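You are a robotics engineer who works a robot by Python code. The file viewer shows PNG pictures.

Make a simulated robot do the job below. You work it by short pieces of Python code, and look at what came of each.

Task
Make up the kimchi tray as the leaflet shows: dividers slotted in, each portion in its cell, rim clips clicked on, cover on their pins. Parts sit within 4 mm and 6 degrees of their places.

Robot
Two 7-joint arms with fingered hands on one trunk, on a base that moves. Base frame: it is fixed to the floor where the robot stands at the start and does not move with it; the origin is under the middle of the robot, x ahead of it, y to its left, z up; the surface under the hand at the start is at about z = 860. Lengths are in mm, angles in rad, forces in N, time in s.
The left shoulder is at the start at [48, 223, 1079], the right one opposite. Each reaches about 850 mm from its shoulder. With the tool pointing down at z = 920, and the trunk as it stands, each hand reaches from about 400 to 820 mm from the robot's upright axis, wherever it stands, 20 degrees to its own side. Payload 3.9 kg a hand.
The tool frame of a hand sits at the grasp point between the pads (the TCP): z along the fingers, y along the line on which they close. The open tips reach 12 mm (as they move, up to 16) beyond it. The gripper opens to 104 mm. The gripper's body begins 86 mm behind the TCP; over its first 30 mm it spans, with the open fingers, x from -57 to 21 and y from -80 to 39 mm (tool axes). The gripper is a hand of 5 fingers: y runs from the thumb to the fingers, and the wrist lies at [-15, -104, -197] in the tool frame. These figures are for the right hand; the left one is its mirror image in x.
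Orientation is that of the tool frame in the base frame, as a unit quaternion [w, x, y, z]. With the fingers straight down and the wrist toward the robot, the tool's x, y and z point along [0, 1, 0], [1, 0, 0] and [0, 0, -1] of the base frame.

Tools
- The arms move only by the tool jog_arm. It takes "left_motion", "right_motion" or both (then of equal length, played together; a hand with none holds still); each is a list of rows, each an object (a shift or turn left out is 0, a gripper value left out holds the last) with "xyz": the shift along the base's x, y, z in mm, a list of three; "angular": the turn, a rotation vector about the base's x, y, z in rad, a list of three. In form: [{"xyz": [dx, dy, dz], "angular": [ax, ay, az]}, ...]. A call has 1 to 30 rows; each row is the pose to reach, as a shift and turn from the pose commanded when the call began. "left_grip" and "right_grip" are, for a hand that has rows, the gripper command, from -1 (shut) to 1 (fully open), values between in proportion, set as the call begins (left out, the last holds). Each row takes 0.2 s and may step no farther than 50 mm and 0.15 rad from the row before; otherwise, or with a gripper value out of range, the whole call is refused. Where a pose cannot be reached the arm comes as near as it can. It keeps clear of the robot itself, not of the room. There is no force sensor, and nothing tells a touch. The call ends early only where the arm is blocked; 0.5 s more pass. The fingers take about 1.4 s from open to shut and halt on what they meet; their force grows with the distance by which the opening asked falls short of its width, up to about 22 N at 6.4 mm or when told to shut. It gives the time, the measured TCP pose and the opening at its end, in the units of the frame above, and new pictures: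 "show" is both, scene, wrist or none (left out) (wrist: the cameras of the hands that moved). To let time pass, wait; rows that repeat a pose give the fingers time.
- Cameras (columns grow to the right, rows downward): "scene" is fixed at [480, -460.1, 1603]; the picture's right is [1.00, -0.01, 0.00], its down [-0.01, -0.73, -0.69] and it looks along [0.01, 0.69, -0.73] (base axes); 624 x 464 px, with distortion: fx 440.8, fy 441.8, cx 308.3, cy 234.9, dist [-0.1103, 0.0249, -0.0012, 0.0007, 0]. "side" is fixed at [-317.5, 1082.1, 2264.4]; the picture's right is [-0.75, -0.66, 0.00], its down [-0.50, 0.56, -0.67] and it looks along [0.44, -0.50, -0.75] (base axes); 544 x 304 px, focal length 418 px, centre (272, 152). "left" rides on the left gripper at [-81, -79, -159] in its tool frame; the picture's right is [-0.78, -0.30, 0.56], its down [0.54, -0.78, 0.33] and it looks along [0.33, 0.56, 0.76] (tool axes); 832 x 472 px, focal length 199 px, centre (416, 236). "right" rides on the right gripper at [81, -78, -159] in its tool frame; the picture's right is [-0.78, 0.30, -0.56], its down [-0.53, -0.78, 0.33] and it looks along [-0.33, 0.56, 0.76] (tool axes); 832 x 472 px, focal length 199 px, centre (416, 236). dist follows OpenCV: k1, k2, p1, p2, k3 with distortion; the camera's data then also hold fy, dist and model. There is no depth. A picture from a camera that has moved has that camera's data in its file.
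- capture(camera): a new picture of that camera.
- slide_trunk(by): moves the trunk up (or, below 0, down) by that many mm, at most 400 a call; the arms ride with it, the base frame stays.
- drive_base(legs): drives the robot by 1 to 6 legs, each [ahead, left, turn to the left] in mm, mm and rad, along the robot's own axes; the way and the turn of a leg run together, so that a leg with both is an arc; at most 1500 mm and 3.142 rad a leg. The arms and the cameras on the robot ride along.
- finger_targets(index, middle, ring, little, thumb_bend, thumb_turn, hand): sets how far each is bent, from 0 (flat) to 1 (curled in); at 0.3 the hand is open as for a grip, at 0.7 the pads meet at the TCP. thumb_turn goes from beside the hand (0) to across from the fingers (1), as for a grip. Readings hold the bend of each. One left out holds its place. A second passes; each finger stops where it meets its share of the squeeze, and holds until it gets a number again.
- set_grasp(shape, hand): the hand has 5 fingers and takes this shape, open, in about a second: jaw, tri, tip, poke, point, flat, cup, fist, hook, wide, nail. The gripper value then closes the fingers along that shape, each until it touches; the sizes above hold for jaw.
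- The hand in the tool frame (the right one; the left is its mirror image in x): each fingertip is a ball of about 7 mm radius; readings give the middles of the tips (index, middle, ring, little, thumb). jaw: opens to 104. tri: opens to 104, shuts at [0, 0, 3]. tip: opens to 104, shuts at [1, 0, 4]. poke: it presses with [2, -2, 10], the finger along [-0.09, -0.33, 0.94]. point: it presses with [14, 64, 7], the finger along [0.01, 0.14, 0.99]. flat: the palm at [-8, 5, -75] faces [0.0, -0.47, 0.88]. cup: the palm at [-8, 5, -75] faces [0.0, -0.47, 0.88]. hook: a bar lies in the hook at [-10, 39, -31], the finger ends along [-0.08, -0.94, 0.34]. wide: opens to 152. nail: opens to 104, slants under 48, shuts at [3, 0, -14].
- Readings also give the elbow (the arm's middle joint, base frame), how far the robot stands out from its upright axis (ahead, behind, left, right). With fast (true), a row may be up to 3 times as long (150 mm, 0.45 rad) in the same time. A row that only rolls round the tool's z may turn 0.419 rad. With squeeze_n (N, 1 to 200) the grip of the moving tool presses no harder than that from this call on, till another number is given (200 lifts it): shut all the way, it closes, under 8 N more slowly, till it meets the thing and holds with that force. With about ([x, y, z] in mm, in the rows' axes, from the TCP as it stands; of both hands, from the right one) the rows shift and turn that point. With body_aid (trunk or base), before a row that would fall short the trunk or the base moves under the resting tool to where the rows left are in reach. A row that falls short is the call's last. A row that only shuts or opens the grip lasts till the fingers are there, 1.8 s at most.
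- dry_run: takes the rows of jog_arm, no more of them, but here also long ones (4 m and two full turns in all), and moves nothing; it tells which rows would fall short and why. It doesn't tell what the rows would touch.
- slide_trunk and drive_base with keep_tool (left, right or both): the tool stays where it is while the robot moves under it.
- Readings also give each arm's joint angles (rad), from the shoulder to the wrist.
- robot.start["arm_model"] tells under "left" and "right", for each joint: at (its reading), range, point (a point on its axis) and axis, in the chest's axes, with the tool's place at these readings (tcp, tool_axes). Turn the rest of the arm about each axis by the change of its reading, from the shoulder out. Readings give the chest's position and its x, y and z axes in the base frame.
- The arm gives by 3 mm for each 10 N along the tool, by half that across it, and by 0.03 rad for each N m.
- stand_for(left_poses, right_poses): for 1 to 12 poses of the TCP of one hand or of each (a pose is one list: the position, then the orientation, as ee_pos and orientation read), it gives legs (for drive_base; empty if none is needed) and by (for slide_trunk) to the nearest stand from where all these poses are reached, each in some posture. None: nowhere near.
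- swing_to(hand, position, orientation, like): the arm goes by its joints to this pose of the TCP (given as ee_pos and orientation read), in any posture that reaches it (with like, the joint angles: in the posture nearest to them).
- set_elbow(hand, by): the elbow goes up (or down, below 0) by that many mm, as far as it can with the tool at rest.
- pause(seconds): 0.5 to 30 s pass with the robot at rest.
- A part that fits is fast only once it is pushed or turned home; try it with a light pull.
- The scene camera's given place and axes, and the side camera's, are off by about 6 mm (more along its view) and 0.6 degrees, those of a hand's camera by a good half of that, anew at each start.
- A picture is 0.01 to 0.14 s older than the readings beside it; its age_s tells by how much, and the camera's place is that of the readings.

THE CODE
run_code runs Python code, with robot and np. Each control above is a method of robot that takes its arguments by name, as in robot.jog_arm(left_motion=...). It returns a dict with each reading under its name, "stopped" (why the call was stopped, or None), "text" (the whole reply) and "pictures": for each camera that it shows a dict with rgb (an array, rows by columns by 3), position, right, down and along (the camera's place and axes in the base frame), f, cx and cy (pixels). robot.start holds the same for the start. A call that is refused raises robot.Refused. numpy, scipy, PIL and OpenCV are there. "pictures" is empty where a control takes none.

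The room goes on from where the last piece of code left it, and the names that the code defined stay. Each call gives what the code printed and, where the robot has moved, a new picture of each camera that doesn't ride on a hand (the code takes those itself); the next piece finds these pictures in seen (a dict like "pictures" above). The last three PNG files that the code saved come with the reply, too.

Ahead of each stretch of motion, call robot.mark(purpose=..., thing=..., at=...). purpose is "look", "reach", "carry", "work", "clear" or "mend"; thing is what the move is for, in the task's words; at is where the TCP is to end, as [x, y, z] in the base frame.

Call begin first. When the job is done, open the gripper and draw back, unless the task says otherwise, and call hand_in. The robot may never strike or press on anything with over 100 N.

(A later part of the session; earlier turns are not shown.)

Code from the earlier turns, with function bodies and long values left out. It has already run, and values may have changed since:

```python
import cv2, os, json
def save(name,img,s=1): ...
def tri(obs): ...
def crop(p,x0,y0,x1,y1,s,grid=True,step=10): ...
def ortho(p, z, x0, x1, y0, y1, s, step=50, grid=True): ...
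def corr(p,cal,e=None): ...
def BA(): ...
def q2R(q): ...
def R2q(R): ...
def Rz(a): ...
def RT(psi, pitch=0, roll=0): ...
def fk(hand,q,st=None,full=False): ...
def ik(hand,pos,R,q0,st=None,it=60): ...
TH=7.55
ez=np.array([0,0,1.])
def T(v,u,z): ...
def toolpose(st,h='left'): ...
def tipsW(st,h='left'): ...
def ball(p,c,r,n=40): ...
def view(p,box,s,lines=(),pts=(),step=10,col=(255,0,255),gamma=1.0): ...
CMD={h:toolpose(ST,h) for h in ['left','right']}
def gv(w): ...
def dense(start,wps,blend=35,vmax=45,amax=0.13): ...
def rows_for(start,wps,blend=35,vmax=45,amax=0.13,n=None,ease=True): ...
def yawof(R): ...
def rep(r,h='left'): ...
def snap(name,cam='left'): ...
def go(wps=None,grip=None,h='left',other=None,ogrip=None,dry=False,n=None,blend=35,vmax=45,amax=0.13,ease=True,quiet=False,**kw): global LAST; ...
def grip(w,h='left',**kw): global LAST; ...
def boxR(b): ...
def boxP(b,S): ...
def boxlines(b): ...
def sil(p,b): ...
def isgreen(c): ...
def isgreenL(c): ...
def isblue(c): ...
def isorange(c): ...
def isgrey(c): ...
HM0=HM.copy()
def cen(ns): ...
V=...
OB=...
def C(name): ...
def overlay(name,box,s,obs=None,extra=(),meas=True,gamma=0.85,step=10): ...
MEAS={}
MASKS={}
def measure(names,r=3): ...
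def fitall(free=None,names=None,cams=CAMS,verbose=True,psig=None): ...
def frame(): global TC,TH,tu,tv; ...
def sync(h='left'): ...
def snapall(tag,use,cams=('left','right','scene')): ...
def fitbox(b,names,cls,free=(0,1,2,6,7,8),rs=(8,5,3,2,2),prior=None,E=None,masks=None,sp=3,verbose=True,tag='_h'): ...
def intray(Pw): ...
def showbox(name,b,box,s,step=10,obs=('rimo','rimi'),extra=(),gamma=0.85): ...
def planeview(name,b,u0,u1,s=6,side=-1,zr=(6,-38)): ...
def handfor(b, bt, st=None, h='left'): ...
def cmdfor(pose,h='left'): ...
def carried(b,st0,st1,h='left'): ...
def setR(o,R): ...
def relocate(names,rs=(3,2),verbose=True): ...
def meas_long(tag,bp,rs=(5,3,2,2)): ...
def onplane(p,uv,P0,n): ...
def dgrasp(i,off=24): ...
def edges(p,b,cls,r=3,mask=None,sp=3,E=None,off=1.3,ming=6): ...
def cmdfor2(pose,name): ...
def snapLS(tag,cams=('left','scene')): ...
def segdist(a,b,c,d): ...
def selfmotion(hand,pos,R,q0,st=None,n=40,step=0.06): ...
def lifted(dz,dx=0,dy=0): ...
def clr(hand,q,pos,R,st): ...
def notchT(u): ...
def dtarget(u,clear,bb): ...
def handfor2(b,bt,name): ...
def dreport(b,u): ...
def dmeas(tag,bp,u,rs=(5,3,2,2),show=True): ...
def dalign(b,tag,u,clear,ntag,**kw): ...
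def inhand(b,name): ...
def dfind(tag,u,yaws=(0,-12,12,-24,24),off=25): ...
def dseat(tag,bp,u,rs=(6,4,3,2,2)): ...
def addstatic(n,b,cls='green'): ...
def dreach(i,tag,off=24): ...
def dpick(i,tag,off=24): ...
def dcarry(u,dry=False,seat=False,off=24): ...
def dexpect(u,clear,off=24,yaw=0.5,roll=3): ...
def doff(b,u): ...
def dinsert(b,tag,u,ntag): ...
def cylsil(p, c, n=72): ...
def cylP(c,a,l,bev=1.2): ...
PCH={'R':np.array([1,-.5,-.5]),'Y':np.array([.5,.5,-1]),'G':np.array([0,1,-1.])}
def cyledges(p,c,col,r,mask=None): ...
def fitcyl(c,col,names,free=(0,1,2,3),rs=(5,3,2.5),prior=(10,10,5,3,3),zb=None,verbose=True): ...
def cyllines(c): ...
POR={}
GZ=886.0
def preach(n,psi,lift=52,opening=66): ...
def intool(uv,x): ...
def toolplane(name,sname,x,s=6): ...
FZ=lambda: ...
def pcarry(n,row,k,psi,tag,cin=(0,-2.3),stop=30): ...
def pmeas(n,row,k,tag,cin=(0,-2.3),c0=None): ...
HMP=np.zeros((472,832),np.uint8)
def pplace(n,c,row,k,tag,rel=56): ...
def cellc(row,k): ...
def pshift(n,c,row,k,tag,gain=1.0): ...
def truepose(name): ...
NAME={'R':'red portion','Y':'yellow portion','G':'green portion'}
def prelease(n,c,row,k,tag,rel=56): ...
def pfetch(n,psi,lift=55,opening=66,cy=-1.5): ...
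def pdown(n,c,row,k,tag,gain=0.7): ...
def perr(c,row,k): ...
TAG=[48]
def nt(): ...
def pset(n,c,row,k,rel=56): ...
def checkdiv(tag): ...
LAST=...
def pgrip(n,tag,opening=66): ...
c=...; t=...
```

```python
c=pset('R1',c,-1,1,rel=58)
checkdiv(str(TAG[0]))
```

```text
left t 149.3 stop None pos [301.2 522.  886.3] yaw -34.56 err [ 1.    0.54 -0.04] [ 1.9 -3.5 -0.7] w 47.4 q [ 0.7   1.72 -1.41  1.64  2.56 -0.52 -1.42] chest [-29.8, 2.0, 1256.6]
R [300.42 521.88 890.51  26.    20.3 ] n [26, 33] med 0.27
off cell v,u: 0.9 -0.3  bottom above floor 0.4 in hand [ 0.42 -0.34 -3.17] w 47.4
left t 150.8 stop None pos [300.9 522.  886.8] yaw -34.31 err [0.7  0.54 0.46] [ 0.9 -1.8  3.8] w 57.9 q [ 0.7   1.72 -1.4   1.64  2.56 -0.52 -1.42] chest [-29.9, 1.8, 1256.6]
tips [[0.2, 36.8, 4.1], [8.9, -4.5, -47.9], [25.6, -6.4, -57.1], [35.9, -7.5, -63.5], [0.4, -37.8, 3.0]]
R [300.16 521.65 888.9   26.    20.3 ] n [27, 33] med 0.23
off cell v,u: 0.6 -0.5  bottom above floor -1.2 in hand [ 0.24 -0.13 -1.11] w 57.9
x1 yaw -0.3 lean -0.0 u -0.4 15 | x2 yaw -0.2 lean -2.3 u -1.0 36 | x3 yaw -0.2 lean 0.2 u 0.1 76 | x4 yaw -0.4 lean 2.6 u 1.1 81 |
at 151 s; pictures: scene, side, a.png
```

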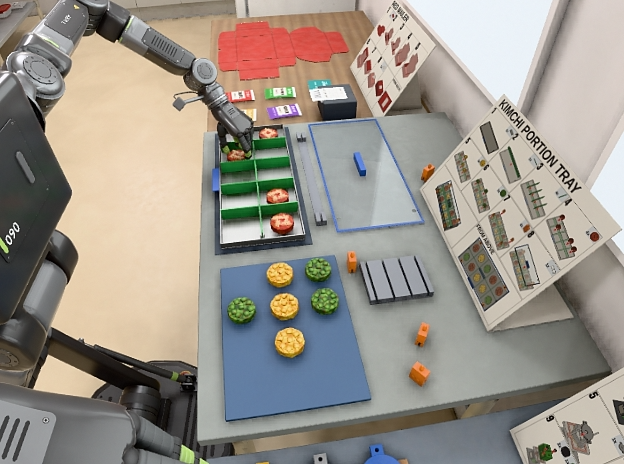

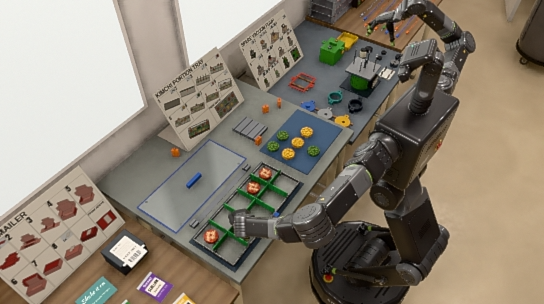

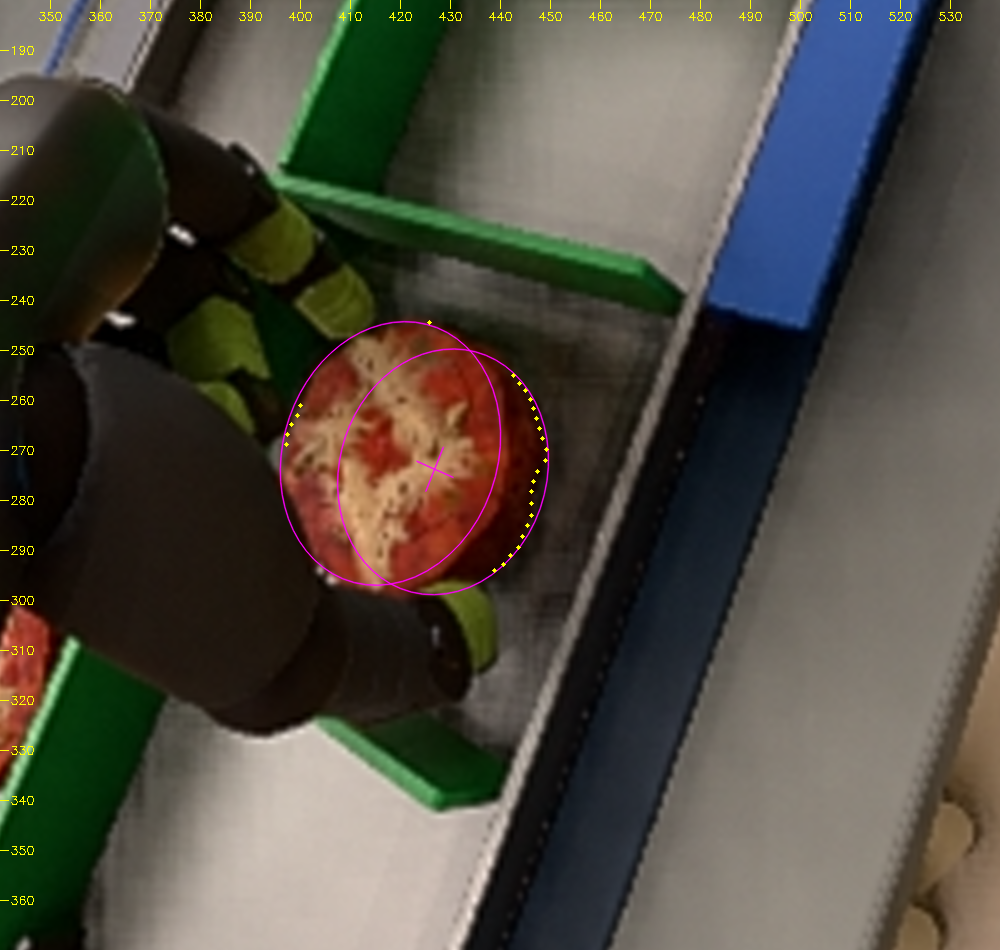

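```python
def pover(n,psi,lift=55):
    R=RT(psi);g=np.array([POR[n][0],POR[n][1],GZ])+1.0*R[:,1]-0.6*R[:,0];p0,Rc=CMD['left']
    wl=[(p0+ez*lift,Rc),(g+ez*lift,R),(g+ez*30,R)]
    d=robot.dry_run(left_motion=rows_for(CMD['left'],wl+[(g,R)],20))
    if 'every row is in reach' not in d['text']: print(d['text']);return None
    robot.mark(purpose='reach',thing=NAME[n[0]],at=g.tolist())
    r=go(wl,blend=20)
    if r['stopped']: return None
    t=nt();snapLS(t);return t
def pcycle(n,row,k,psi_pick=None,psi=None):
    psi=TH-42 if psi is None else psi
    t=pover(n,psi if psi_pick is None else psi_pick)
    if t is None or not pgrip(n,t,63): print('no grip');return None
    c=pcarry(n,row,k,psi,nt(),cin=(0.5,-0.7))
    if c is None or perr(c,row,k)>5 or not 44<LAST['left_gripper_width']<52: print('check');return None
    c=pset(n,c,row,k,rel=56);checkdiv(str(TAG[0]));return c
c=pcycle('Y1',1,1)
```

```text
left t 154.7 stop None pos [426.7 114.4 915.9] yaw -34.31 err [-1.08 -1.23 -0.1 ] [ 2.7 -0.8  3.8] w 58.2 q [ 0.68  0.75 -0.96  2.02  0.72 -1.17  0.44] chest [-29.0, -1.4, 1255.6]
Y [427.38 116.59 889.15  26.13  19.74] n [58] med 0.24
err [-0.65  0.3  -0.63]
left t 155.4 stop None pos [427.2 114.1 886.6] yaw -34.46 err [-1.01 -1.3   0.22] [4.5 0.1 1.1] w 62.7 q [ 0.64  0.73 -0.98  1.97  0.66 -1.1   0.43] chest [-28.9, -1.4, 1255.6]
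left t 156.9 stop None pos [426.9 113.9 886.7] yaw -34.46 err [-1.31 -1.5   0.32] [ 3.6 -2.6  1.1] w 47.3 q [ 0.64  0.73 -0.98  1.97  0.66 -1.1   0.44] chest [-29.0, -1.5, 1255.6]
tips [[-0.4, 30.5, 4.2], [8.8, -3.9, -53.1], [25.3, -6.7, -59.6], [35.1, -7.3, -66.6], [-0.5, -32.0, 3.1]]
left t 160.6 stop None pos [393.3 532.2 916.1] yaw -34.46 err [ 0.69 -1.26 -0.25] [1.8 0.9 1.1] w 47.3 q [ 0.39  1.5  -0.77  1.41  2.17 -0.77 -1.08] chest [-30.1, 1.1, 1255.0]
Y [392.9  533.99 921.24  26.    20.3 ] n [24, 42] med 0.52
off cell v,u: 0.5 -0.4  bottom above floor 31.2 in hand [ 2.56 -0.69 -4.65] w 47.3
left t 161.7 stop None pos [393.  534.5 884.5] yaw -34.46 err [ 0.8   0.84 -0.97] [ 0.9 -1.8  1.1] w 47.3 q [ 0.36  1.44 -0.77  1.35  2.18 -0.75 -1.14] chest [-30.1, 1.2, 1255.0]
Y [393.36 535.16 889.24  26.    20.3 ] n [25, 26] med 0.25
off cell v,u: 1.1 0.7  bottom above floor -0.8 in hand [ 2.33  0.37 -3.42] w 47.3
left t 163.0 stop None pos [392.5 534.5 884.6] yaw -34.46 err [ 0.3   0.84 -0.87] [1.8 0.9 1.1] w 56.6 q [ 0.36  1.44 -0.77  1.35  2.17 -0.75 -1.13] chest [-30.2, 1.1, 1255.0]
tips [[-0.2, 35.3, 3.5], [9.1, -3.9, -50.8], [25.2, -6.2, -58.9], [37.6, -8.0, -66.3], [-0.3, -35.0, 2.8]]
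Y [393.2  535.33 888.78  26.    20.3 ] n [25, 25] med 0.26
off cell v,u: 1.0 0.9  bottom above floor -1.3 in hand [ 2.59  0.54 -2.9 ] w 56.6
x1 yaw -0.5 lean -0.6 u -0.7 124 | x2 yaw -0.1 lean -1.9 u -1.0 131 | x3 yaw 0.0 lean 0.4 u 0.1 156 | x4 yaw -0.1 lean 2.8 u 0.8 147 |
at 163 s; pictures: scene, side, a.png
```

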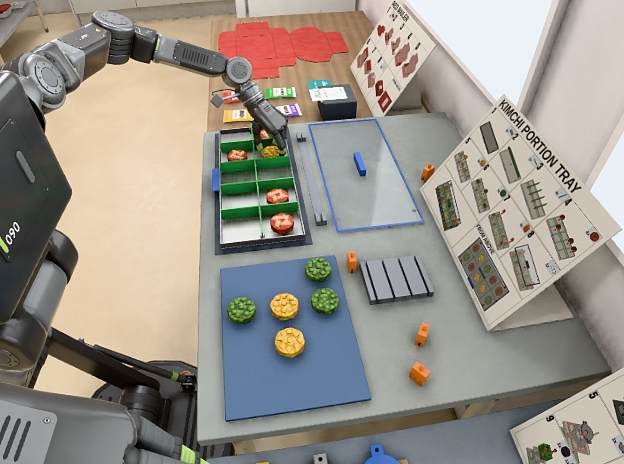

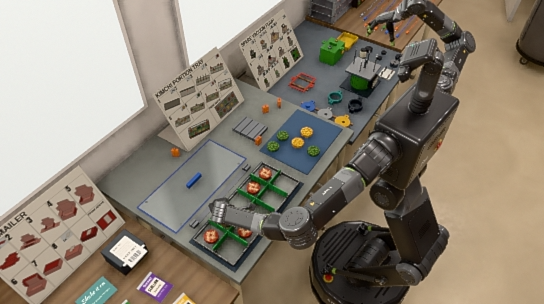

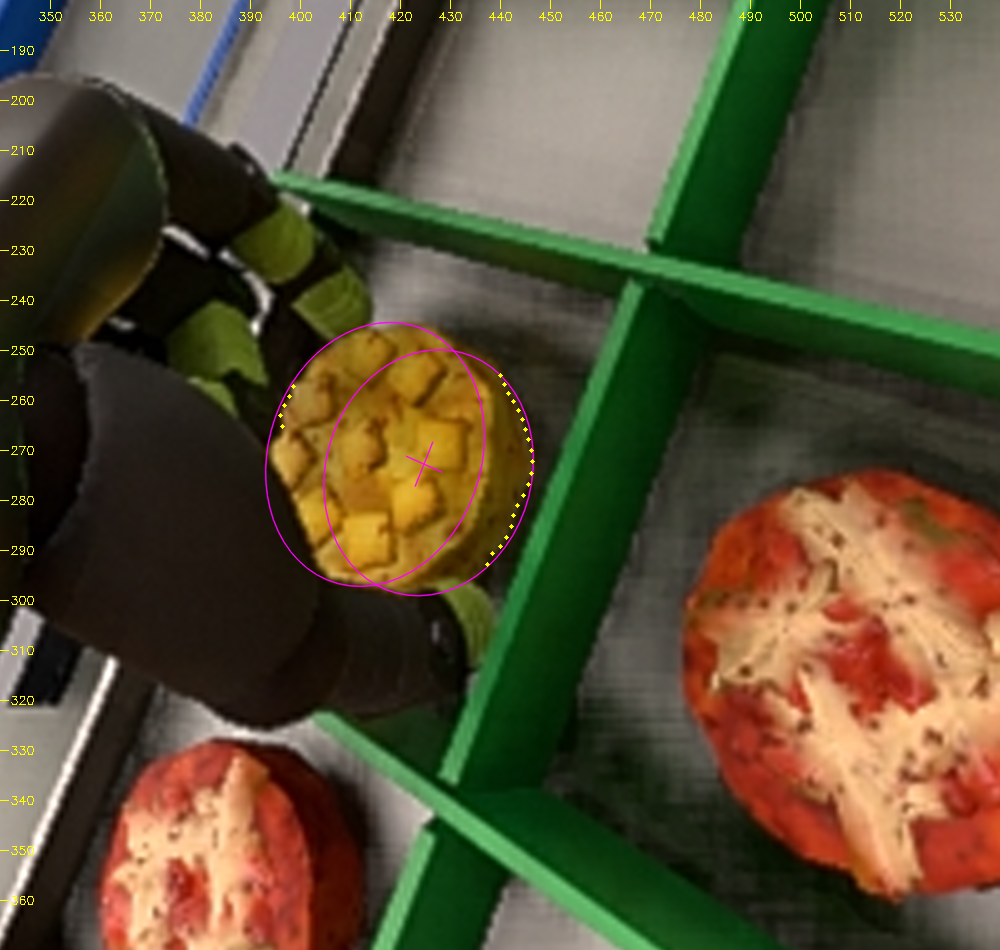

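```python
c=pcycle('Y2',-1,0)
if c is not None:
    os.replace('a.png','b.png')
    c=pcycle('Y3',-1,-1)
```

```text
left t 166.9 stop None pos [439.3  36.2 913.9] yaw -34.46 err [ 0.64 -0.59 -2.1 ] [ 5.4 -1.7  1.1] w 56.7 q [ 0.76  0.52 -1.05  1.92  0.6  -1.25  0.54] chest [-28.6, -2.6, 1257.4]
Y [437.97  37.64 889.6   25.97  20.19] n [58] med 0.26
err [ 0.33  0.26 -2.07]
left t 167.7 stop None pos [438.3  35.6 887.1] yaw -34.46 err [-0.06 -0.93 -0.14] [3.5 1.9 1.1] w 63.0 q [ 0.72  0.51 -1.07  1.87  0.56 -1.19  0.53] chest [-28.5, -2.8, 1257.4]
left t 169.2 stop None pos [438.4  35.5 887.5] yaw -34.31 err [ 0.04 -1.03  0.26] [ 0.9 -1.8  3.8] w 46.7 q [ 0.72  0.51 -1.07  1.87  0.56 -1.19  0.53] chest [-28.6, -2.8, 1257.4]
tips [[1.0, 30.2, 3.2], [9.2, -3.6, -52.3], [25.2, -7.1, -59.7], [34.3, -7.0, -66.0], [-0.2, -33.0, 3.5]]
left t 173.1 stop None pos [308.6 433.9 916. ] yaw -34.31 err [-2.89  1.65 -0.35] [ 0.9 -1.8  3.8] w 46.7 q [ 0.5   1.77 -1.15  1.96  2.09 -0.36 -0.84] chest [-30.5, 0.8, 1254.0]
Y [306.87 434.52 921.91  26.    20.3 ] n [25, 38] med 0.50
off cell v,u: -4.1 2.0  bottom above floor 31.8 in hand [ 0.52 -2.17 -5.31] w 46.7
left t 174.2 stop None pos [313.4 430.6 885.7] yaw -34.46 err [-1.11 -0.63  0.9 ] [ 2.7 -0.8  1.1] w 46.7 q [ 0.47  1.69 -1.16  1.91  2.05 -0.32 -0.84] chest [-30.4, 0.8, 1254.0]
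Y [312.39 431.69 889.24  26.    20.3 ] n [26, 24] med 0.36
off cell v,u: 1.0 -1.5  bottom above floor -0.8 in hand [ 0.46 -1.56 -3.6 ] w 46.7
left t 175.5 stop None pos [313.3 430.8 886. ] yaw -34.31 err [-1.21 -0.43  1.2 ] [ 2.7 -0.8  3.8] w 56.3 q [ 0.47  1.69 -1.16  1.91  2.05 -0.32 -0.84] chest [-30.5, 0.7, 1254.0]
tips [[1.2, 34.6, 3.4], [9.0, -4.2, -52.0], [24.9, -6.6, -60.1], [37.3, -7.6, -66.4], [0.4, -37.5, 3.2]]
Y [312.35 432.14 889.07  26.    20.3 ] n [24, 25] med 0.24
off cell v,u: 1.0 -1.1  bottom above floor -1.0 in hand [ 0.71 -1.57 -3.16] w 56.3
x1 yaw -0.2 lean -0.7 u -0.4 54 | x2 yaw 0.1 lean -2.1 u -0.5 19 | x3 yaw -0.4 lean -0.1 u -0.6 28 | x4 yaw -0.3 lean 2.9 u 0.7 77 | 
left t 179.5 stop None pos [447.4 -41.9 916. ] yaw -34.56 err [-2.27  0.48  0.  ] [-2.7  0.8 -0.7] w 56.3 q [ 0.81  0.29 -1.1   1.76  0.51 -1.3   0.59] chest [-28.3, -2.1, 1255.9]
Y [448.96 -41.54 889.67  25.84  20.26] n [58] med 0.25
err [-2.06  0.6  -0.95]
left t 180.3 stop None pos [450.1 -43.9 886.2] yaw -34.56 err [-0.69 -1.05 -0.38] [-2.7  0.8 -0.7] w 62.0 q [ 0.77  0.29 -1.12  1.71  0.48 -1.23  0.58] chest [-28.2, -2.3, 1255.9]
left t 181.8 stop None pos [450.7 -42.8 886.7] yaw -34.56 err [-0.09  0.05  0.12] [-2.7  0.8 -0.7] w 46.8 q [ 0.77  0.29 -1.12  1.71  0.48 -1.23  0.58] chest [-28.4, -2.2, 1255.9]
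tips [[0.0, 31.0, 4.3], [9.4, -2.9, -52.4], [23.5, -5.9, -61.0], [36.1, -7.1, -65.8], [0.0, -33.3, 2.9]]
left t 184.9 stop None pos [321.1 345.1 915.1] yaw -34.56 err [-2.07  1.88 -1.25] [-3.5 -1.9 -0.7] w 47.4 q [ 0.31  1.64 -0.88  2.15  1.29 -0.4   0.01] chest [-29.7, 0.3, 1254.0]
Y [320.19 345.74 920.14  26.    20.3 ] n [27, 43] med 0.52
off cell v,u: -2.4 2.1  bottom above floor 30.1 in hand [-0.62 -1.42 -4.76] w 47.4
left t 186.6 stop None pos [326.  342.6 886.8] yaw -34.56 err [0.96 0.59 0.23] [-4.5 -0.1 -0.7] w 46.8 q [ 0.28  1.56 -0.91  2.1   1.19 -0.4   0.04] chest [-30.0, 0.2, 1254.0]
Y [324.02 341.45 888.66  26.    20.3 ] n [28, 21] med 0.25
off cell v,u: 0.8 -2.7  bottom above floor -1.4 in hand [-0.9  -0.43 -2.46] w 46.8
left t 187.2 stop None pos [324.6 345.4 886.1] yaw -34.56 err [ 0.53  1.2  -0.47] [-3.5 -1.9 -0.7] w 46.8 q [ 0.28  1.57 -0.91  2.09  1.21 -0.39  0.03] chest [-30.0, 0.2, 1254.0]
Y [322.75 344.58 888.35  26.    20.3 ] n [28, 22] med 0.25
off cell v,u: -0.1 0.6  bottom above floor -1.7 in hand [-0.76 -0.46 -2.25] w 46.8
left t 188.5 stop None pos [324.7 345.2 886.1] yaw -34.56 err [ 0.63  1.   -0.47] [-3.5 -1.9 -0.7] w 57.0 q [ 0.28  1.57 -0.91  2.09  1.21 -0.39  0.03] chest [-30.0, 0.2, 1254.0]
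tips [[-0.2, 35.5, 3.7], [8.8, -2.8, -51.5], [25.5, -6.2, -59.8], [36.9, -8.3, -65.8], [0.2, -36.1, 3.0]]
Y [322.6  344.63 888.09  26.    20.3 ] n [29, 27] med 0.27
off cell v,u: -0.2 0.6  bottom above floor -2.0 in hand [-0.7  -0.79 -1.94] w 57.0
x1 yaw -1.4 lean 1.0 u -0.9 14 | x2 yaw -0.2 lean -3.0 u -1.2 65 | x3 yaw -0.0 lean 0.0 u -0.6 15 | x4 yaw -0.4 lean 2.4 u 0.1 33 |
at 189 s; pictures: scene, side, b.png, a.png
```

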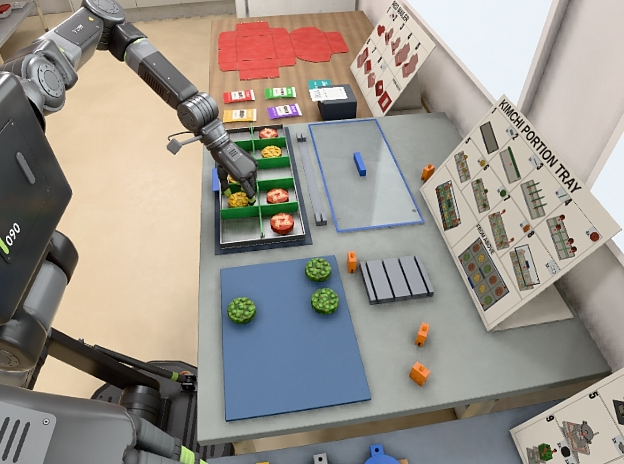

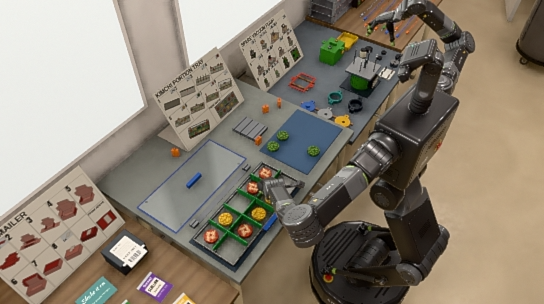

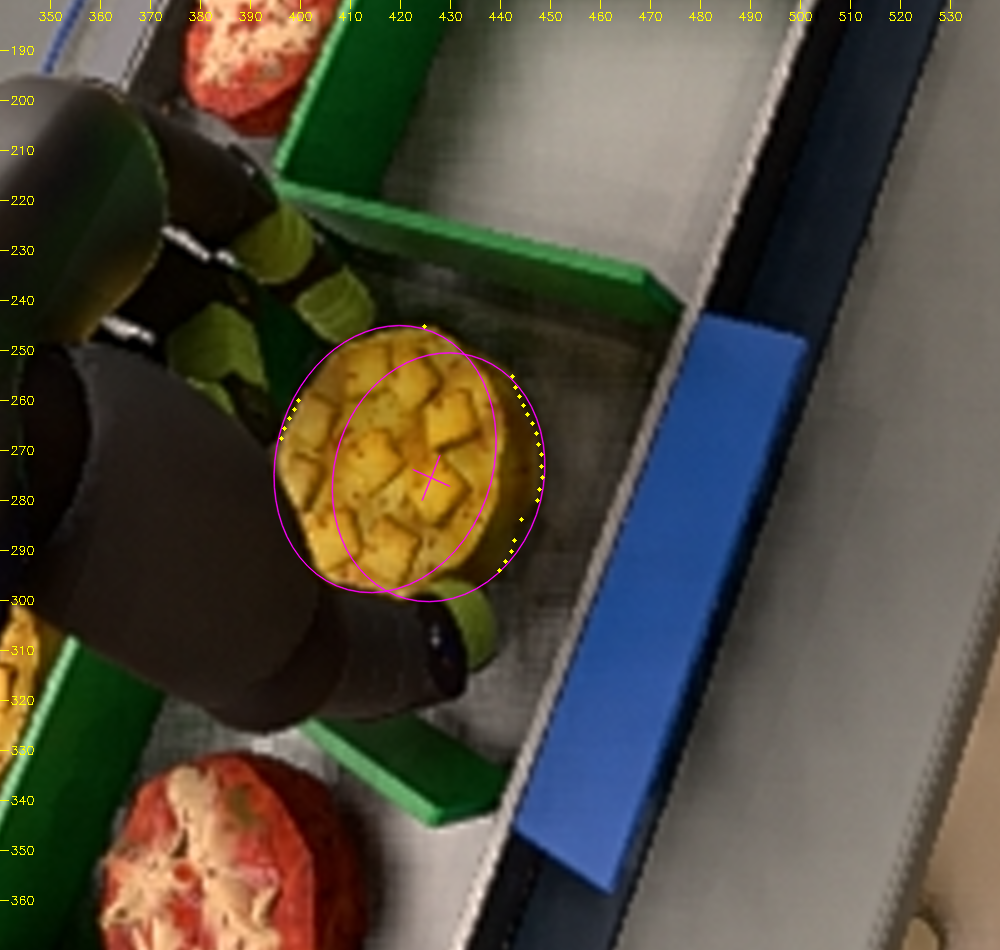

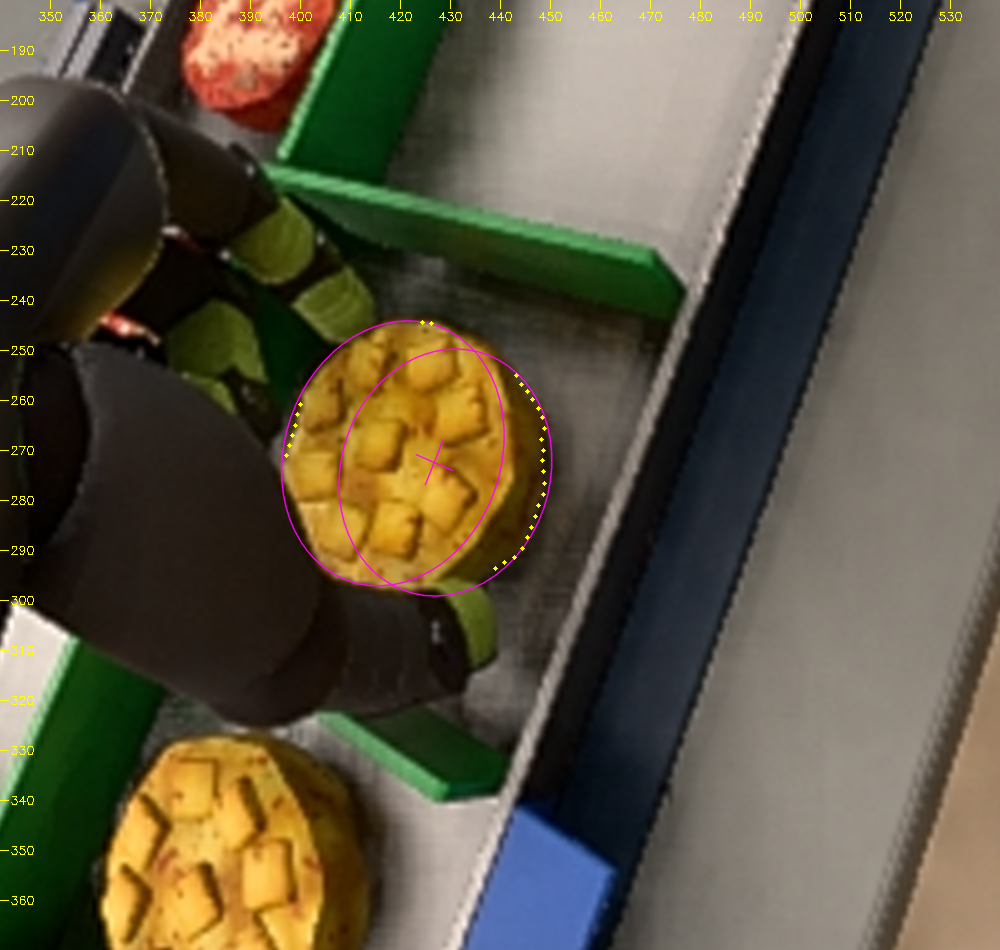

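```python
PCH['G']=np.array([0.6,0.4,-1.])
pdown.__defaults__=(0.45,)
c=pcycle('G3',1,0)
```

```text
left t 192.0 stop None pos [518.5  46.3 915.2] yaw -34.56 err [ 0.57 -1.15 -0.8 ] [-2.7  0.8 -0.7] w 56.9 q [ 0.86  0.44 -1.    1.61  0.73 -1.15  0.34] chest [-28.3, -2.1, 1256.0]
G [517.62  48.66 888.31  26.33  18.9 ] n [57] med 0.25
err [ 0.84 -0.71  0.03]
left t 193.1 stop None pos [517.   47.7 886.1] yaw -34.56 err [-0.51 -0.25  0.12] [-2.7  0.8 -0.7] w 62.8 q [ 0.81  0.44 -1.01  1.57  0.7  -1.09  0.32] chest [-28.3, -2.2, 1255.9]
left t 194.2 stop None pos [517.1  48.  886.2] yaw -34.56 err [-0.41  0.05  0.22] [-2.7  0.8 -0.7] w 49.8 q [ 0.81  0.44 -1.01  1.58  0.7  -1.09  0.32] chest [-28.2, -2.2, 1255.9]
tips [[-0.4, 30.8, 3.6], [8.9, -2.8, -49.0], [24.5, -7.3, -57.2], [36.7, -8.2, -62.4], [0.6, -33.6, 2.7]]
left t 197.3 stop None pos [403.4 445.9 918.1] yaw -34.56 err [-0.89  1.47  1.75] [-0.8 -2.7 -0.7] w 47.6 q [ 0.36  1.47 -0.71  1.67  1.84 -0.68 -0.68] chest [-29.2, -0.3, 1254.4]
G [402.18 446.63 923.18  26.    20.3 ] n [19, 42] med 0.27
off cell v,u: -1.6 1.6  bottom above floor 33.1 in hand [ 0.35 -1.66 -5.28] w 47.6
left t 198.4 stop None pos [403.2 445.6 885.5] yaw -34.56 err [-1.91  1.8   1.97] [-0.8 -2.7 -0.7] w 47.6 q [ 0.34  1.4  -0.73  1.62  1.82 -0.64 -0.71] chest [-29.5, -0.4, 1254.4]
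G [402.64 444.99 889.35  26.    20.3 ] n [14, 14] med 0.38
off cell v,u: -1.4 -0.1  bottom above floor -0.7 in hand [-0.08 -1.17 -3.72] w 47.6
left t 200.4 stop None pos [404.  444.1 884.8] yaw -34.56 err [-1.11  0.3   1.27] [ 0.9 -1.8 -0.7] w 56.0 q [ 0.34  1.4  -0.73  1.62  1.81 -0.64 -0.71] chest [-29.5, -0.4, 1254.4]
tips [[0.7, 34.1, 3.3], [9.0, -4.2, -47.0], [25.7, -7.3, -56.1], [36.8, -8.4, -61.7], [-0.3, -35.8, 2.9]]
G [403.7  444.28 888.67  26.    20.3 ] n [15, 12] med 0.44
off cell v,u: -0.4 -0.9  bottom above floor -1.4 in hand [ 0.61 -1.   -4.2 ] w 56.0
x1 yaw -0.8 lean -1.4 u -0.7 64 | x2 yaw -0.1 lean -2.2 u -1.0 131 | x3 yaw -0.0 lean 0.1 u -0.3 133 | x4 yaw -0.2 lean 2.8 u 0.8 155 |
at 200 s; pictures: scene, side, a.png
```

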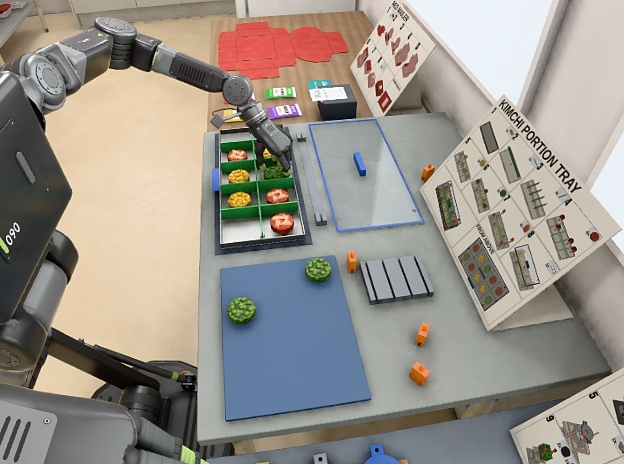

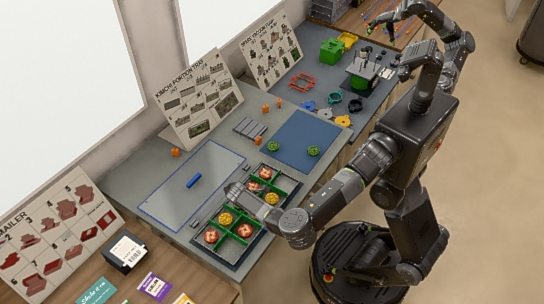

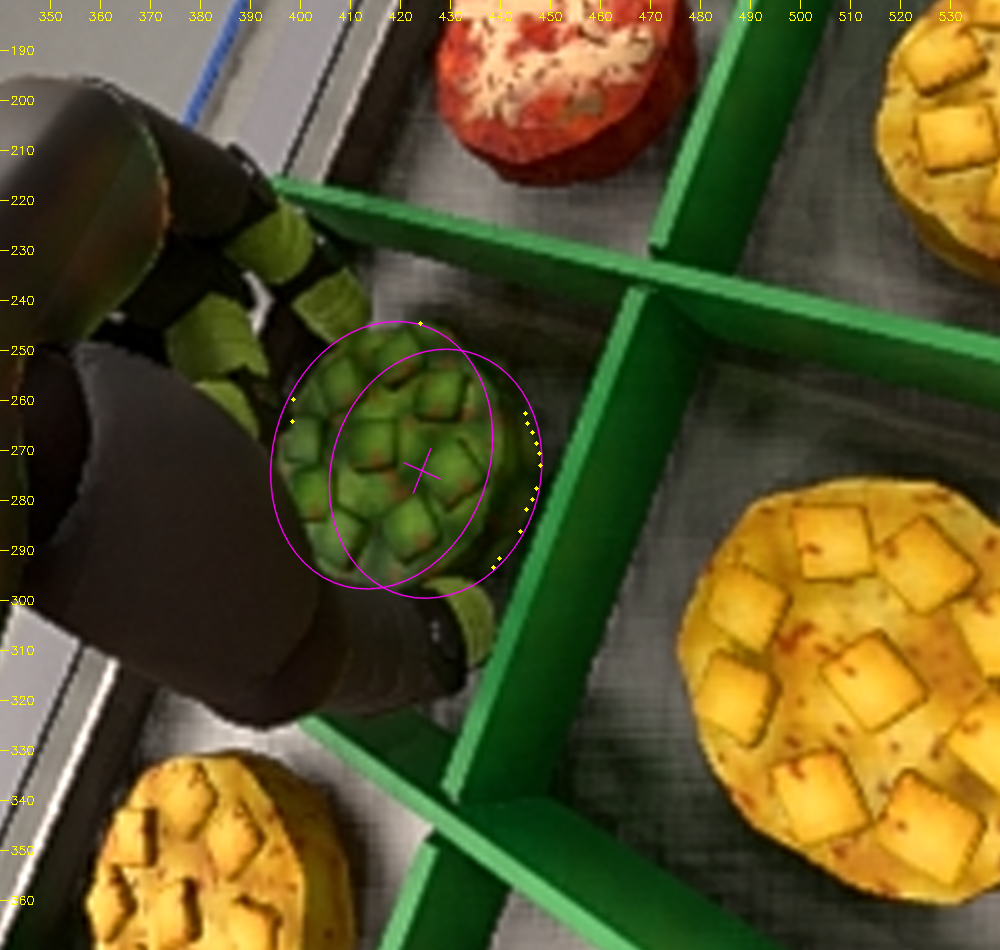

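```python
c=pcycle('G1',-1,2)
if c is not None:
    os.replace('a.png','b.png')
    c=pcycle('G2',-1,-2,psi=TH-48)
```

```text
left t 203.8 stop None pos [506.8 124.5 915.7] yaw -34.56 err [-0.24 -2.18 -0.3 ] [ 1.9 -3.5 -0.7] w 56.0 q [ 0.8   0.65 -0.94  1.72  0.84 -1.1   0.25] chest [-28.3, -1.6, 1256.3]
G [506.22 127.27 889.28  25.83  19.87] n [56] med 0.28
err [-1.05 -1.47 -0.54]
left t 204.6 stop None pos [506.3 125.3 885. ] yaw -34.56 err [-1.2  -2.03 -1.32] [ 5.4 -1.7 -0.7] w 62.5 q [ 0.76  0.63 -0.96  1.67  0.81 -1.04  0.23] chest [-28.2, -1.6, 1256.2]
left t 205.7 stop None pos [506.3 125.2 885.3] yaw -34.56 err [-1.2  -2.13 -1.02] [ 3.6 -2.6 -0.7] w 49.0 q [ 0.76  0.63 -0.96  1.67  0.81 -1.04  0.23] chest [-28.2, -1.6, 1256.2]
tips [[-0.4, 29.6, 3.9], [8.7, -3.4, -49.7], [25.2, -7.1, -56.7], [37.1, -7.4, -62.8], [-1.1, -34.4, 3.1]]
left t 209.7 stop None pos [290.  609.2 915.3] yaw -34.72 err [ 1.88 -1.13 -1.05] [-1.8 -0.9 -3.4] w 47.1 q [ 0.54  1.72 -1.24  1.33  2.76 -0.79 -1.65] chest [-30.6, 1.9, 1256.6]
G [286.32 611.78 921.31  26.    20.3 ] n [17, 42] med 0.43
off cell v,u: -1.4 0.8  bottom above floor 31.2 in hand [ 0.09 -3.08 -5.69] w 47.1
left t 211.0 stop None pos [288.2 609.9 885.8] yaw -34.72 err [-0.6  -0.13  0.4 ] [-1.8 -0.9 -3.4] w 47.2 q [ 0.53  1.66 -1.29  1.28  2.81 -0.77 -1.72] chest [-30.5, 1.9, 1256.6]
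G [286.91 610.74 888.57  26.    20.3 ] n [10, 17] med 0.49
off cell v,u: -1.0 -0.3  bottom above floor -1.5 in hand [ 0.44 -1.44 -2.61] w 47.2
left t 212.3 stop None pos [287.8 610.5 885.8] yaw -34.72 err [-1.    0.47  0.4 ] [ 0.9 -1.8 -3.4] w 55.5 q [ 0.53  1.66 -1.29  1.29  2.81 -0.77 -1.72] chest [-30.6, 1.8, 1256.6]
tips [[-0.2, 35.0, 4.5], [7.9, -4.5, -51.7], [25.3, -8.1, -59.4], [36.4, -7.4, -65.9], [0.6, -35.8, 2.9]]
G [286.97 610.97 887.22  26.    20.3 ] n [9, 15] med 0.23
off cell v,u: -0.9 -0.1  bottom above floor -2.8 in hand [ 1.14 -1.15 -1.11] w 55.5
x1 yaw -0.5 lean -0.4 u -0.6 36 | x2 yaw -0.1 lean -1.3 u -0.8 75 | x3 yaw -0.3 lean -0.4 u 0.8 69 | x4 yaw 0.1 lean 0.9 u 0.4 41 | 
left t 216.8 stop None pos [354.9  29.7 918.4] yaw -40.46 err [-0.03  0.93  2.4 ] [1.  2.7 1.2] w 55.5 q [ 0.48  0.47 -0.87  2.18  0.48 -1.43  0.4 ] chest [-30.3, -1.1, 1255.7]
G [353.93  29.65 889.76  25.84  20.35] n [54] med 0.21
err [-0.64  1.26  1.  ]
left t 217.8 stop None pos [355.5  28.  885.8] yaw -40.46 err [0.5 0.1 0.4] [1.  2.7 1.2] w 61.8 q [ 0.43  0.48 -0.9   2.12  0.44 -1.34  0.38] chest [-30.3, -1.2, 1255.7]
left t 218.9 stop None pos [355.6  28.2 886.1] yaw -40.46 err [0.6 0.3 0.7] [1.  2.7 1.2] w 48.9 q [ 0.43  0.48 -0.9   2.12  0.44 -1.34  0.38] chest [-30.3, -1.2, 1255.7]
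tips [[0.0, 30.3, 4.3], [7.5, -2.8, -49.1], [25.0, -7.1, -57.1], [36.9, -8.0, -61.7], [-0.3, -32.7, 2.7]]
left t 221.9 stop None pos [334.5 254.2 916.8] yaw -40.71 err [-0.26  0.05  0.45] [-0.   0.  -3.3] w 47.0 q [ 0.05  1.23 -0.41  2.24  1.05 -0.87  0.06] chest [-29.4, 0.3, 1254.8]
G [333.62 257.45 920.76  26.    20.3 ] n [15, 35] med 0.28
off cell v,u: -0.6 2.6  bottom above floor 30.7 in hand [ 1.34 -2.33 -4.88] w 47.0
left t 223.2 stop None pos [334.2 252.1 885.7] yaw -40.71 err [-0.98 -0.95 -0.25] [-0.   0.  -3.3] w 47.0 q [ 0.03  1.18 -0.45  2.18  0.99 -0.83  0.03] chest [-29.5, 0.3, 1254.8]
G [334.62 255.27 888.86  26.    20.3 ] n [16, 42] med 0.41
off cell v,u: 0.1 0.3  bottom above floor -1.2 in hand [ 1.68 -0.75 -2.9 ] w 47.0
left t 224.5 stop None pos [333.5 254.  886.7] yaw -40.71 err [-1.68  0.95  0.75] [-1.8 -0.8 -3.3] w 56.3 q [ 0.03  1.18 -0.45  2.18  0.99 -0.83  0.03] chest [-29.4, 0.3, 1254.8]
tips [[0.2, 35.1, 3.2], [7.8, -5.6, -50.4], [25.0, -7.2, -61.5], [36.6, -6.9, -65.7], [-0.2, -35.5, 2.7]]
G [334.55 255.08 888.85  26.    20.3 ] n [16, 38] med 0.36
off cell v,u: 0.0 0.1  bottom above floor -1.2 in hand [ 1.64 -0.97 -2.46] w 56.3
x1 yaw -1.0 lean 0.7 u 0.5 0 | x2 yaw -0.4 lean -1.7 u 0.0 14 | x3 yaw 0.0 lean -0.4 u -0.5 63 | x4 yaw -0.1 lean 2.3 u -0.0 18 |
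at 224 s; pictures: scene, side, b.png, a.png
```

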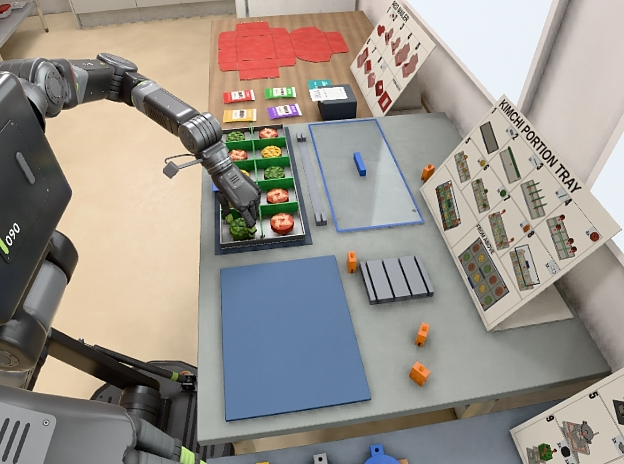

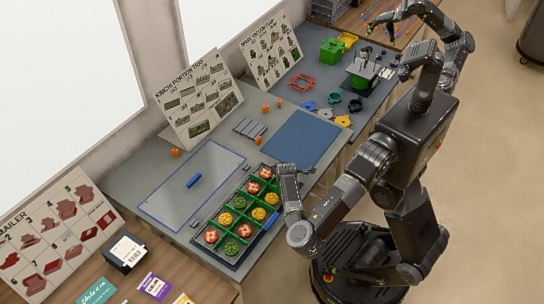

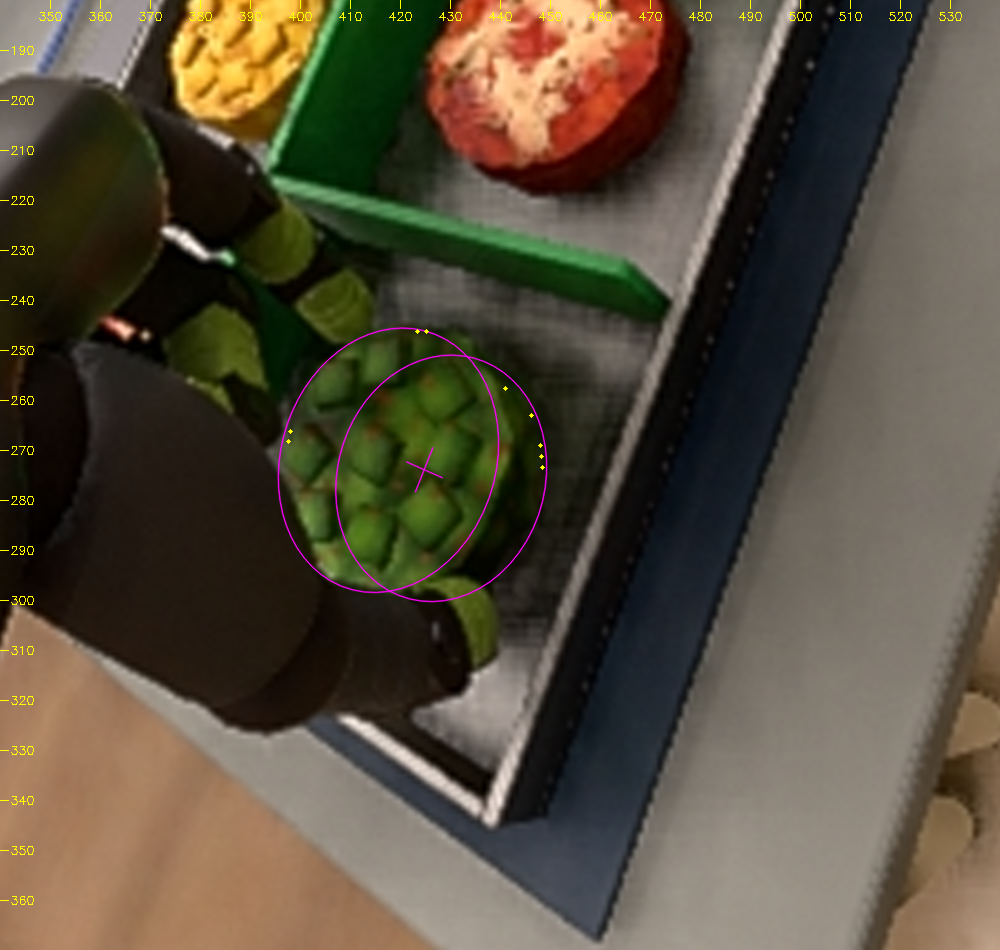

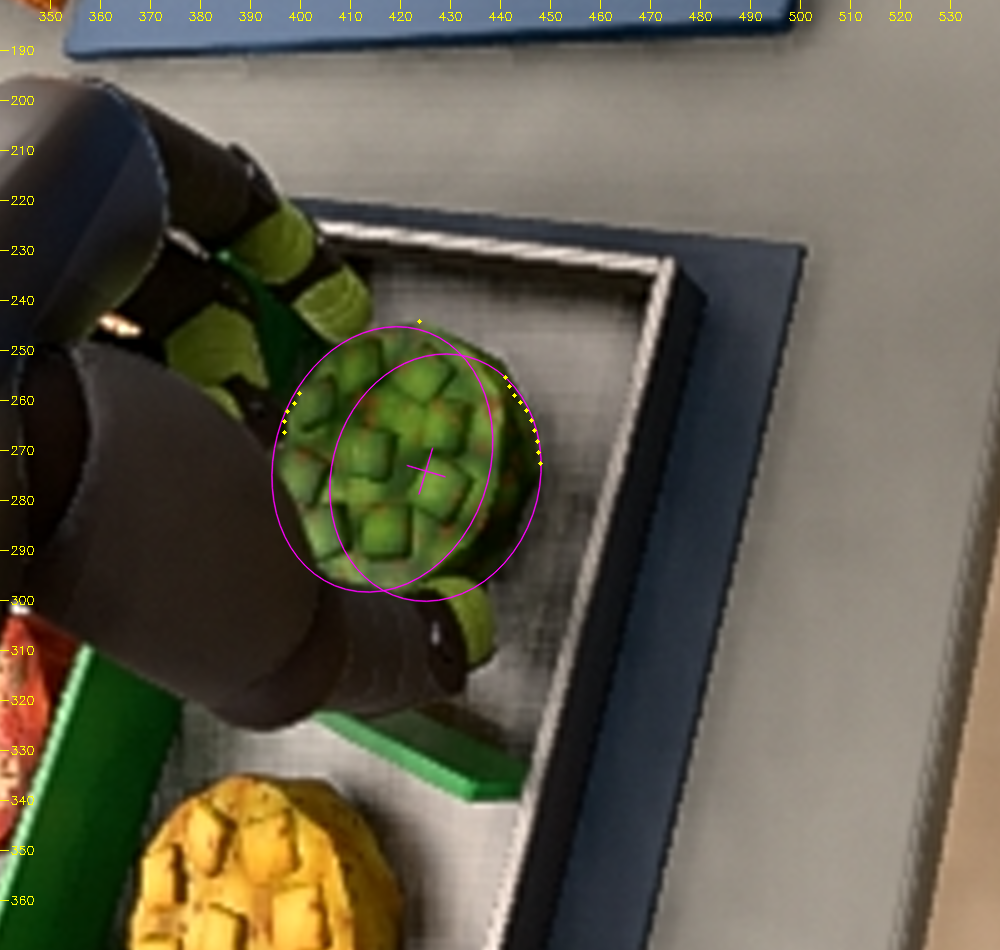

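```python
import inspect,time
ps=robot.capture(camera='scene')['pictures']['scene']; pd=robot.capture(camera='side')['pictures']['side']
save('a.png',ps['rgb'],2); save('b.png',pd['rgb'],2)
for k in ['k1','k2','k3','k4','cover']:
    print(k,np.round(OB[k][0](V),3))
print({k:(round(v,2) if np.isscalar(v) else v) for k,v in V.items()})
print(LAST['text'])
```

```text
k1 [578.39 146.47 900.27   7.42  13.71  37.08   3.86   0.     0.  ]
k2 [695.58 -32.41 900.27   7.42  13.71  37.08 -24.61   0.     0.  ]
k3 [ 675.92 -110.83  900.27    7.42   13.71   37.08   42.77    0.      0.  ]
k4 [803.48 440.65 900.27   7.42  13.71  37.08 -56.32   0.     0.  ]
cover [629.72 487.81 866.35 106.32 227.54   0.5    7.51   0.     0.  ]
{'zt': np.float64(863.19), 'th': np.float64(7.47), 'tx': np.float64(357.59), 'ty': np.float64(439.15), 'tz': np.float64(884.46), 'tv': np.float64(94.83), 'tu': np.float64(227.2), 'tw': np.float64(2.55), 'mx': np.float64(357.49), 'my': np.float64(439.14), 'mz': np.float64(864.11), 'mv': np.float64(110.08), 'mu': np.float64(239.88), 'mth': np.float64(7.45), 'bx': np.float64(443.3), 'by': np.float64(-1.85), 'bz': np.float64(869.41), 'bv': np.float64(124.95), 'bu': np.float64(164.53), 'bth': np.float64(7.76), 'cx': np.float64(629.72), 'cy': np.float64(487.81), 'cz': np.float64(866.35), 'cv': np.float64(106.32), 'cu': np.float64(227.54), 'cth': np.float64(7.51), 'Lx': np.float64(496.79), 'Ly': np.float64(456.08), 'Lz': np.float64(898.84), 'Lu': np.float64(221.71), 'Lth': np.float64(7.44), 'dt': np.float64(1.46), 'dh': np.float64(31.43), 'dz': np.float64(899.23), 'du': np.float64(90.55), 'dth': np.float64(7.33), 'd1x': np.float64(614.7), 'd1y': np.float64(100.26), 'd2x': np.float64(650.66), 'd2y': np.float64(104.82), 'd3x': np.float64(686.26), 'd3y': np.float64(109.55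), 'd4x': np.float64(721.73), 'd4y': np.float64(114.17), 'kv': np.float64(7.42), 'ku': np.float64(13.71), 'kz': np.float64(900.27), 'k1x': np.float64(578.39), 'k1y': np.float64(146.47), 'k1th': np.float64(3.86), 'k2x': np.float64(695.58), 'k2y': np.float64(-32.4), 'k2th': np.float64(-24.61), 'k3x': np.float64(675.92), 'k3y': np.float64(-110.84), 'k3th': np.float64(42.77), 'k4x': np.float64(803.48), 'k4y': np.float64(440.65), 'k4th': np.float64(-56.32), 'Tx': np.float64(358.52), 'Ty': np.float64(439.06), 'Tz': np.float64(899.48), 'Tth': np.float64(7.46)}
time: 224.5
left_ee_pos: [333.5, 254.0, 886.7]
left_orientation: [0.001, 0.909, 0.417, 0.0]
left_gripper_width: 56.3
left_shape: tip
left_bend: [0.48, 0.95, 0.99, 0.99, 0.48, 1.0]
left_fingertips: [[0.2, 35.1, 3.2], [7.8, -5.6, -50.4], [25.0, -7.2, -61.5], [36.6, -6.9, -65.7], [-0.2, -35.5, 2.7]]
left_joint angles: [0.026, 1.176, -0.454, 2.183, 0.986, -0.833, 0.033]
left_elbow: [33.3, 521.3, 1122.7]
right_ee_pos: [343.5, -370.9, 1261.2]
right_orientation: [0.0, 0.707, 0.708, 0.001]
right_gripper_width: 103.9
right_shape: jaw
right_bend: [0.3, 0.3, 0.3, 0.3, 0.3, 0.97]
right_fingertips: [[6.2, 57.4, 3.1], [-11.2, 59.0, 3.7], [-28.2, 58.3, -0.4], [-43.1, 57.8, -19.2], [0.2, -58.7, 2.0]]
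right_joint angles: [1.408, 1.422, -0.609, 2.108, -1.583, 1.758, -2.512]
right_elbow: [72.8, -544.7, 1263.1]
left joints allow a turn about the tool's z of: [3.491, -2.094]
trunk travel left (down, up): [-370.0, 21.0]
robot x, y, heading: [0.4, -0.9, -0.001]
stands out: [420.0, 320.0, 601.0, 617.0]
chest position: [-29.4, 0.3, 1254.8]
chest axes: [[1.0, 0.0, -0.0021], [0.0, 1.0, 0.0003], [0.0021, -0.0003, 1.0]]
at 224 s; pictures: a.png, b.png
```

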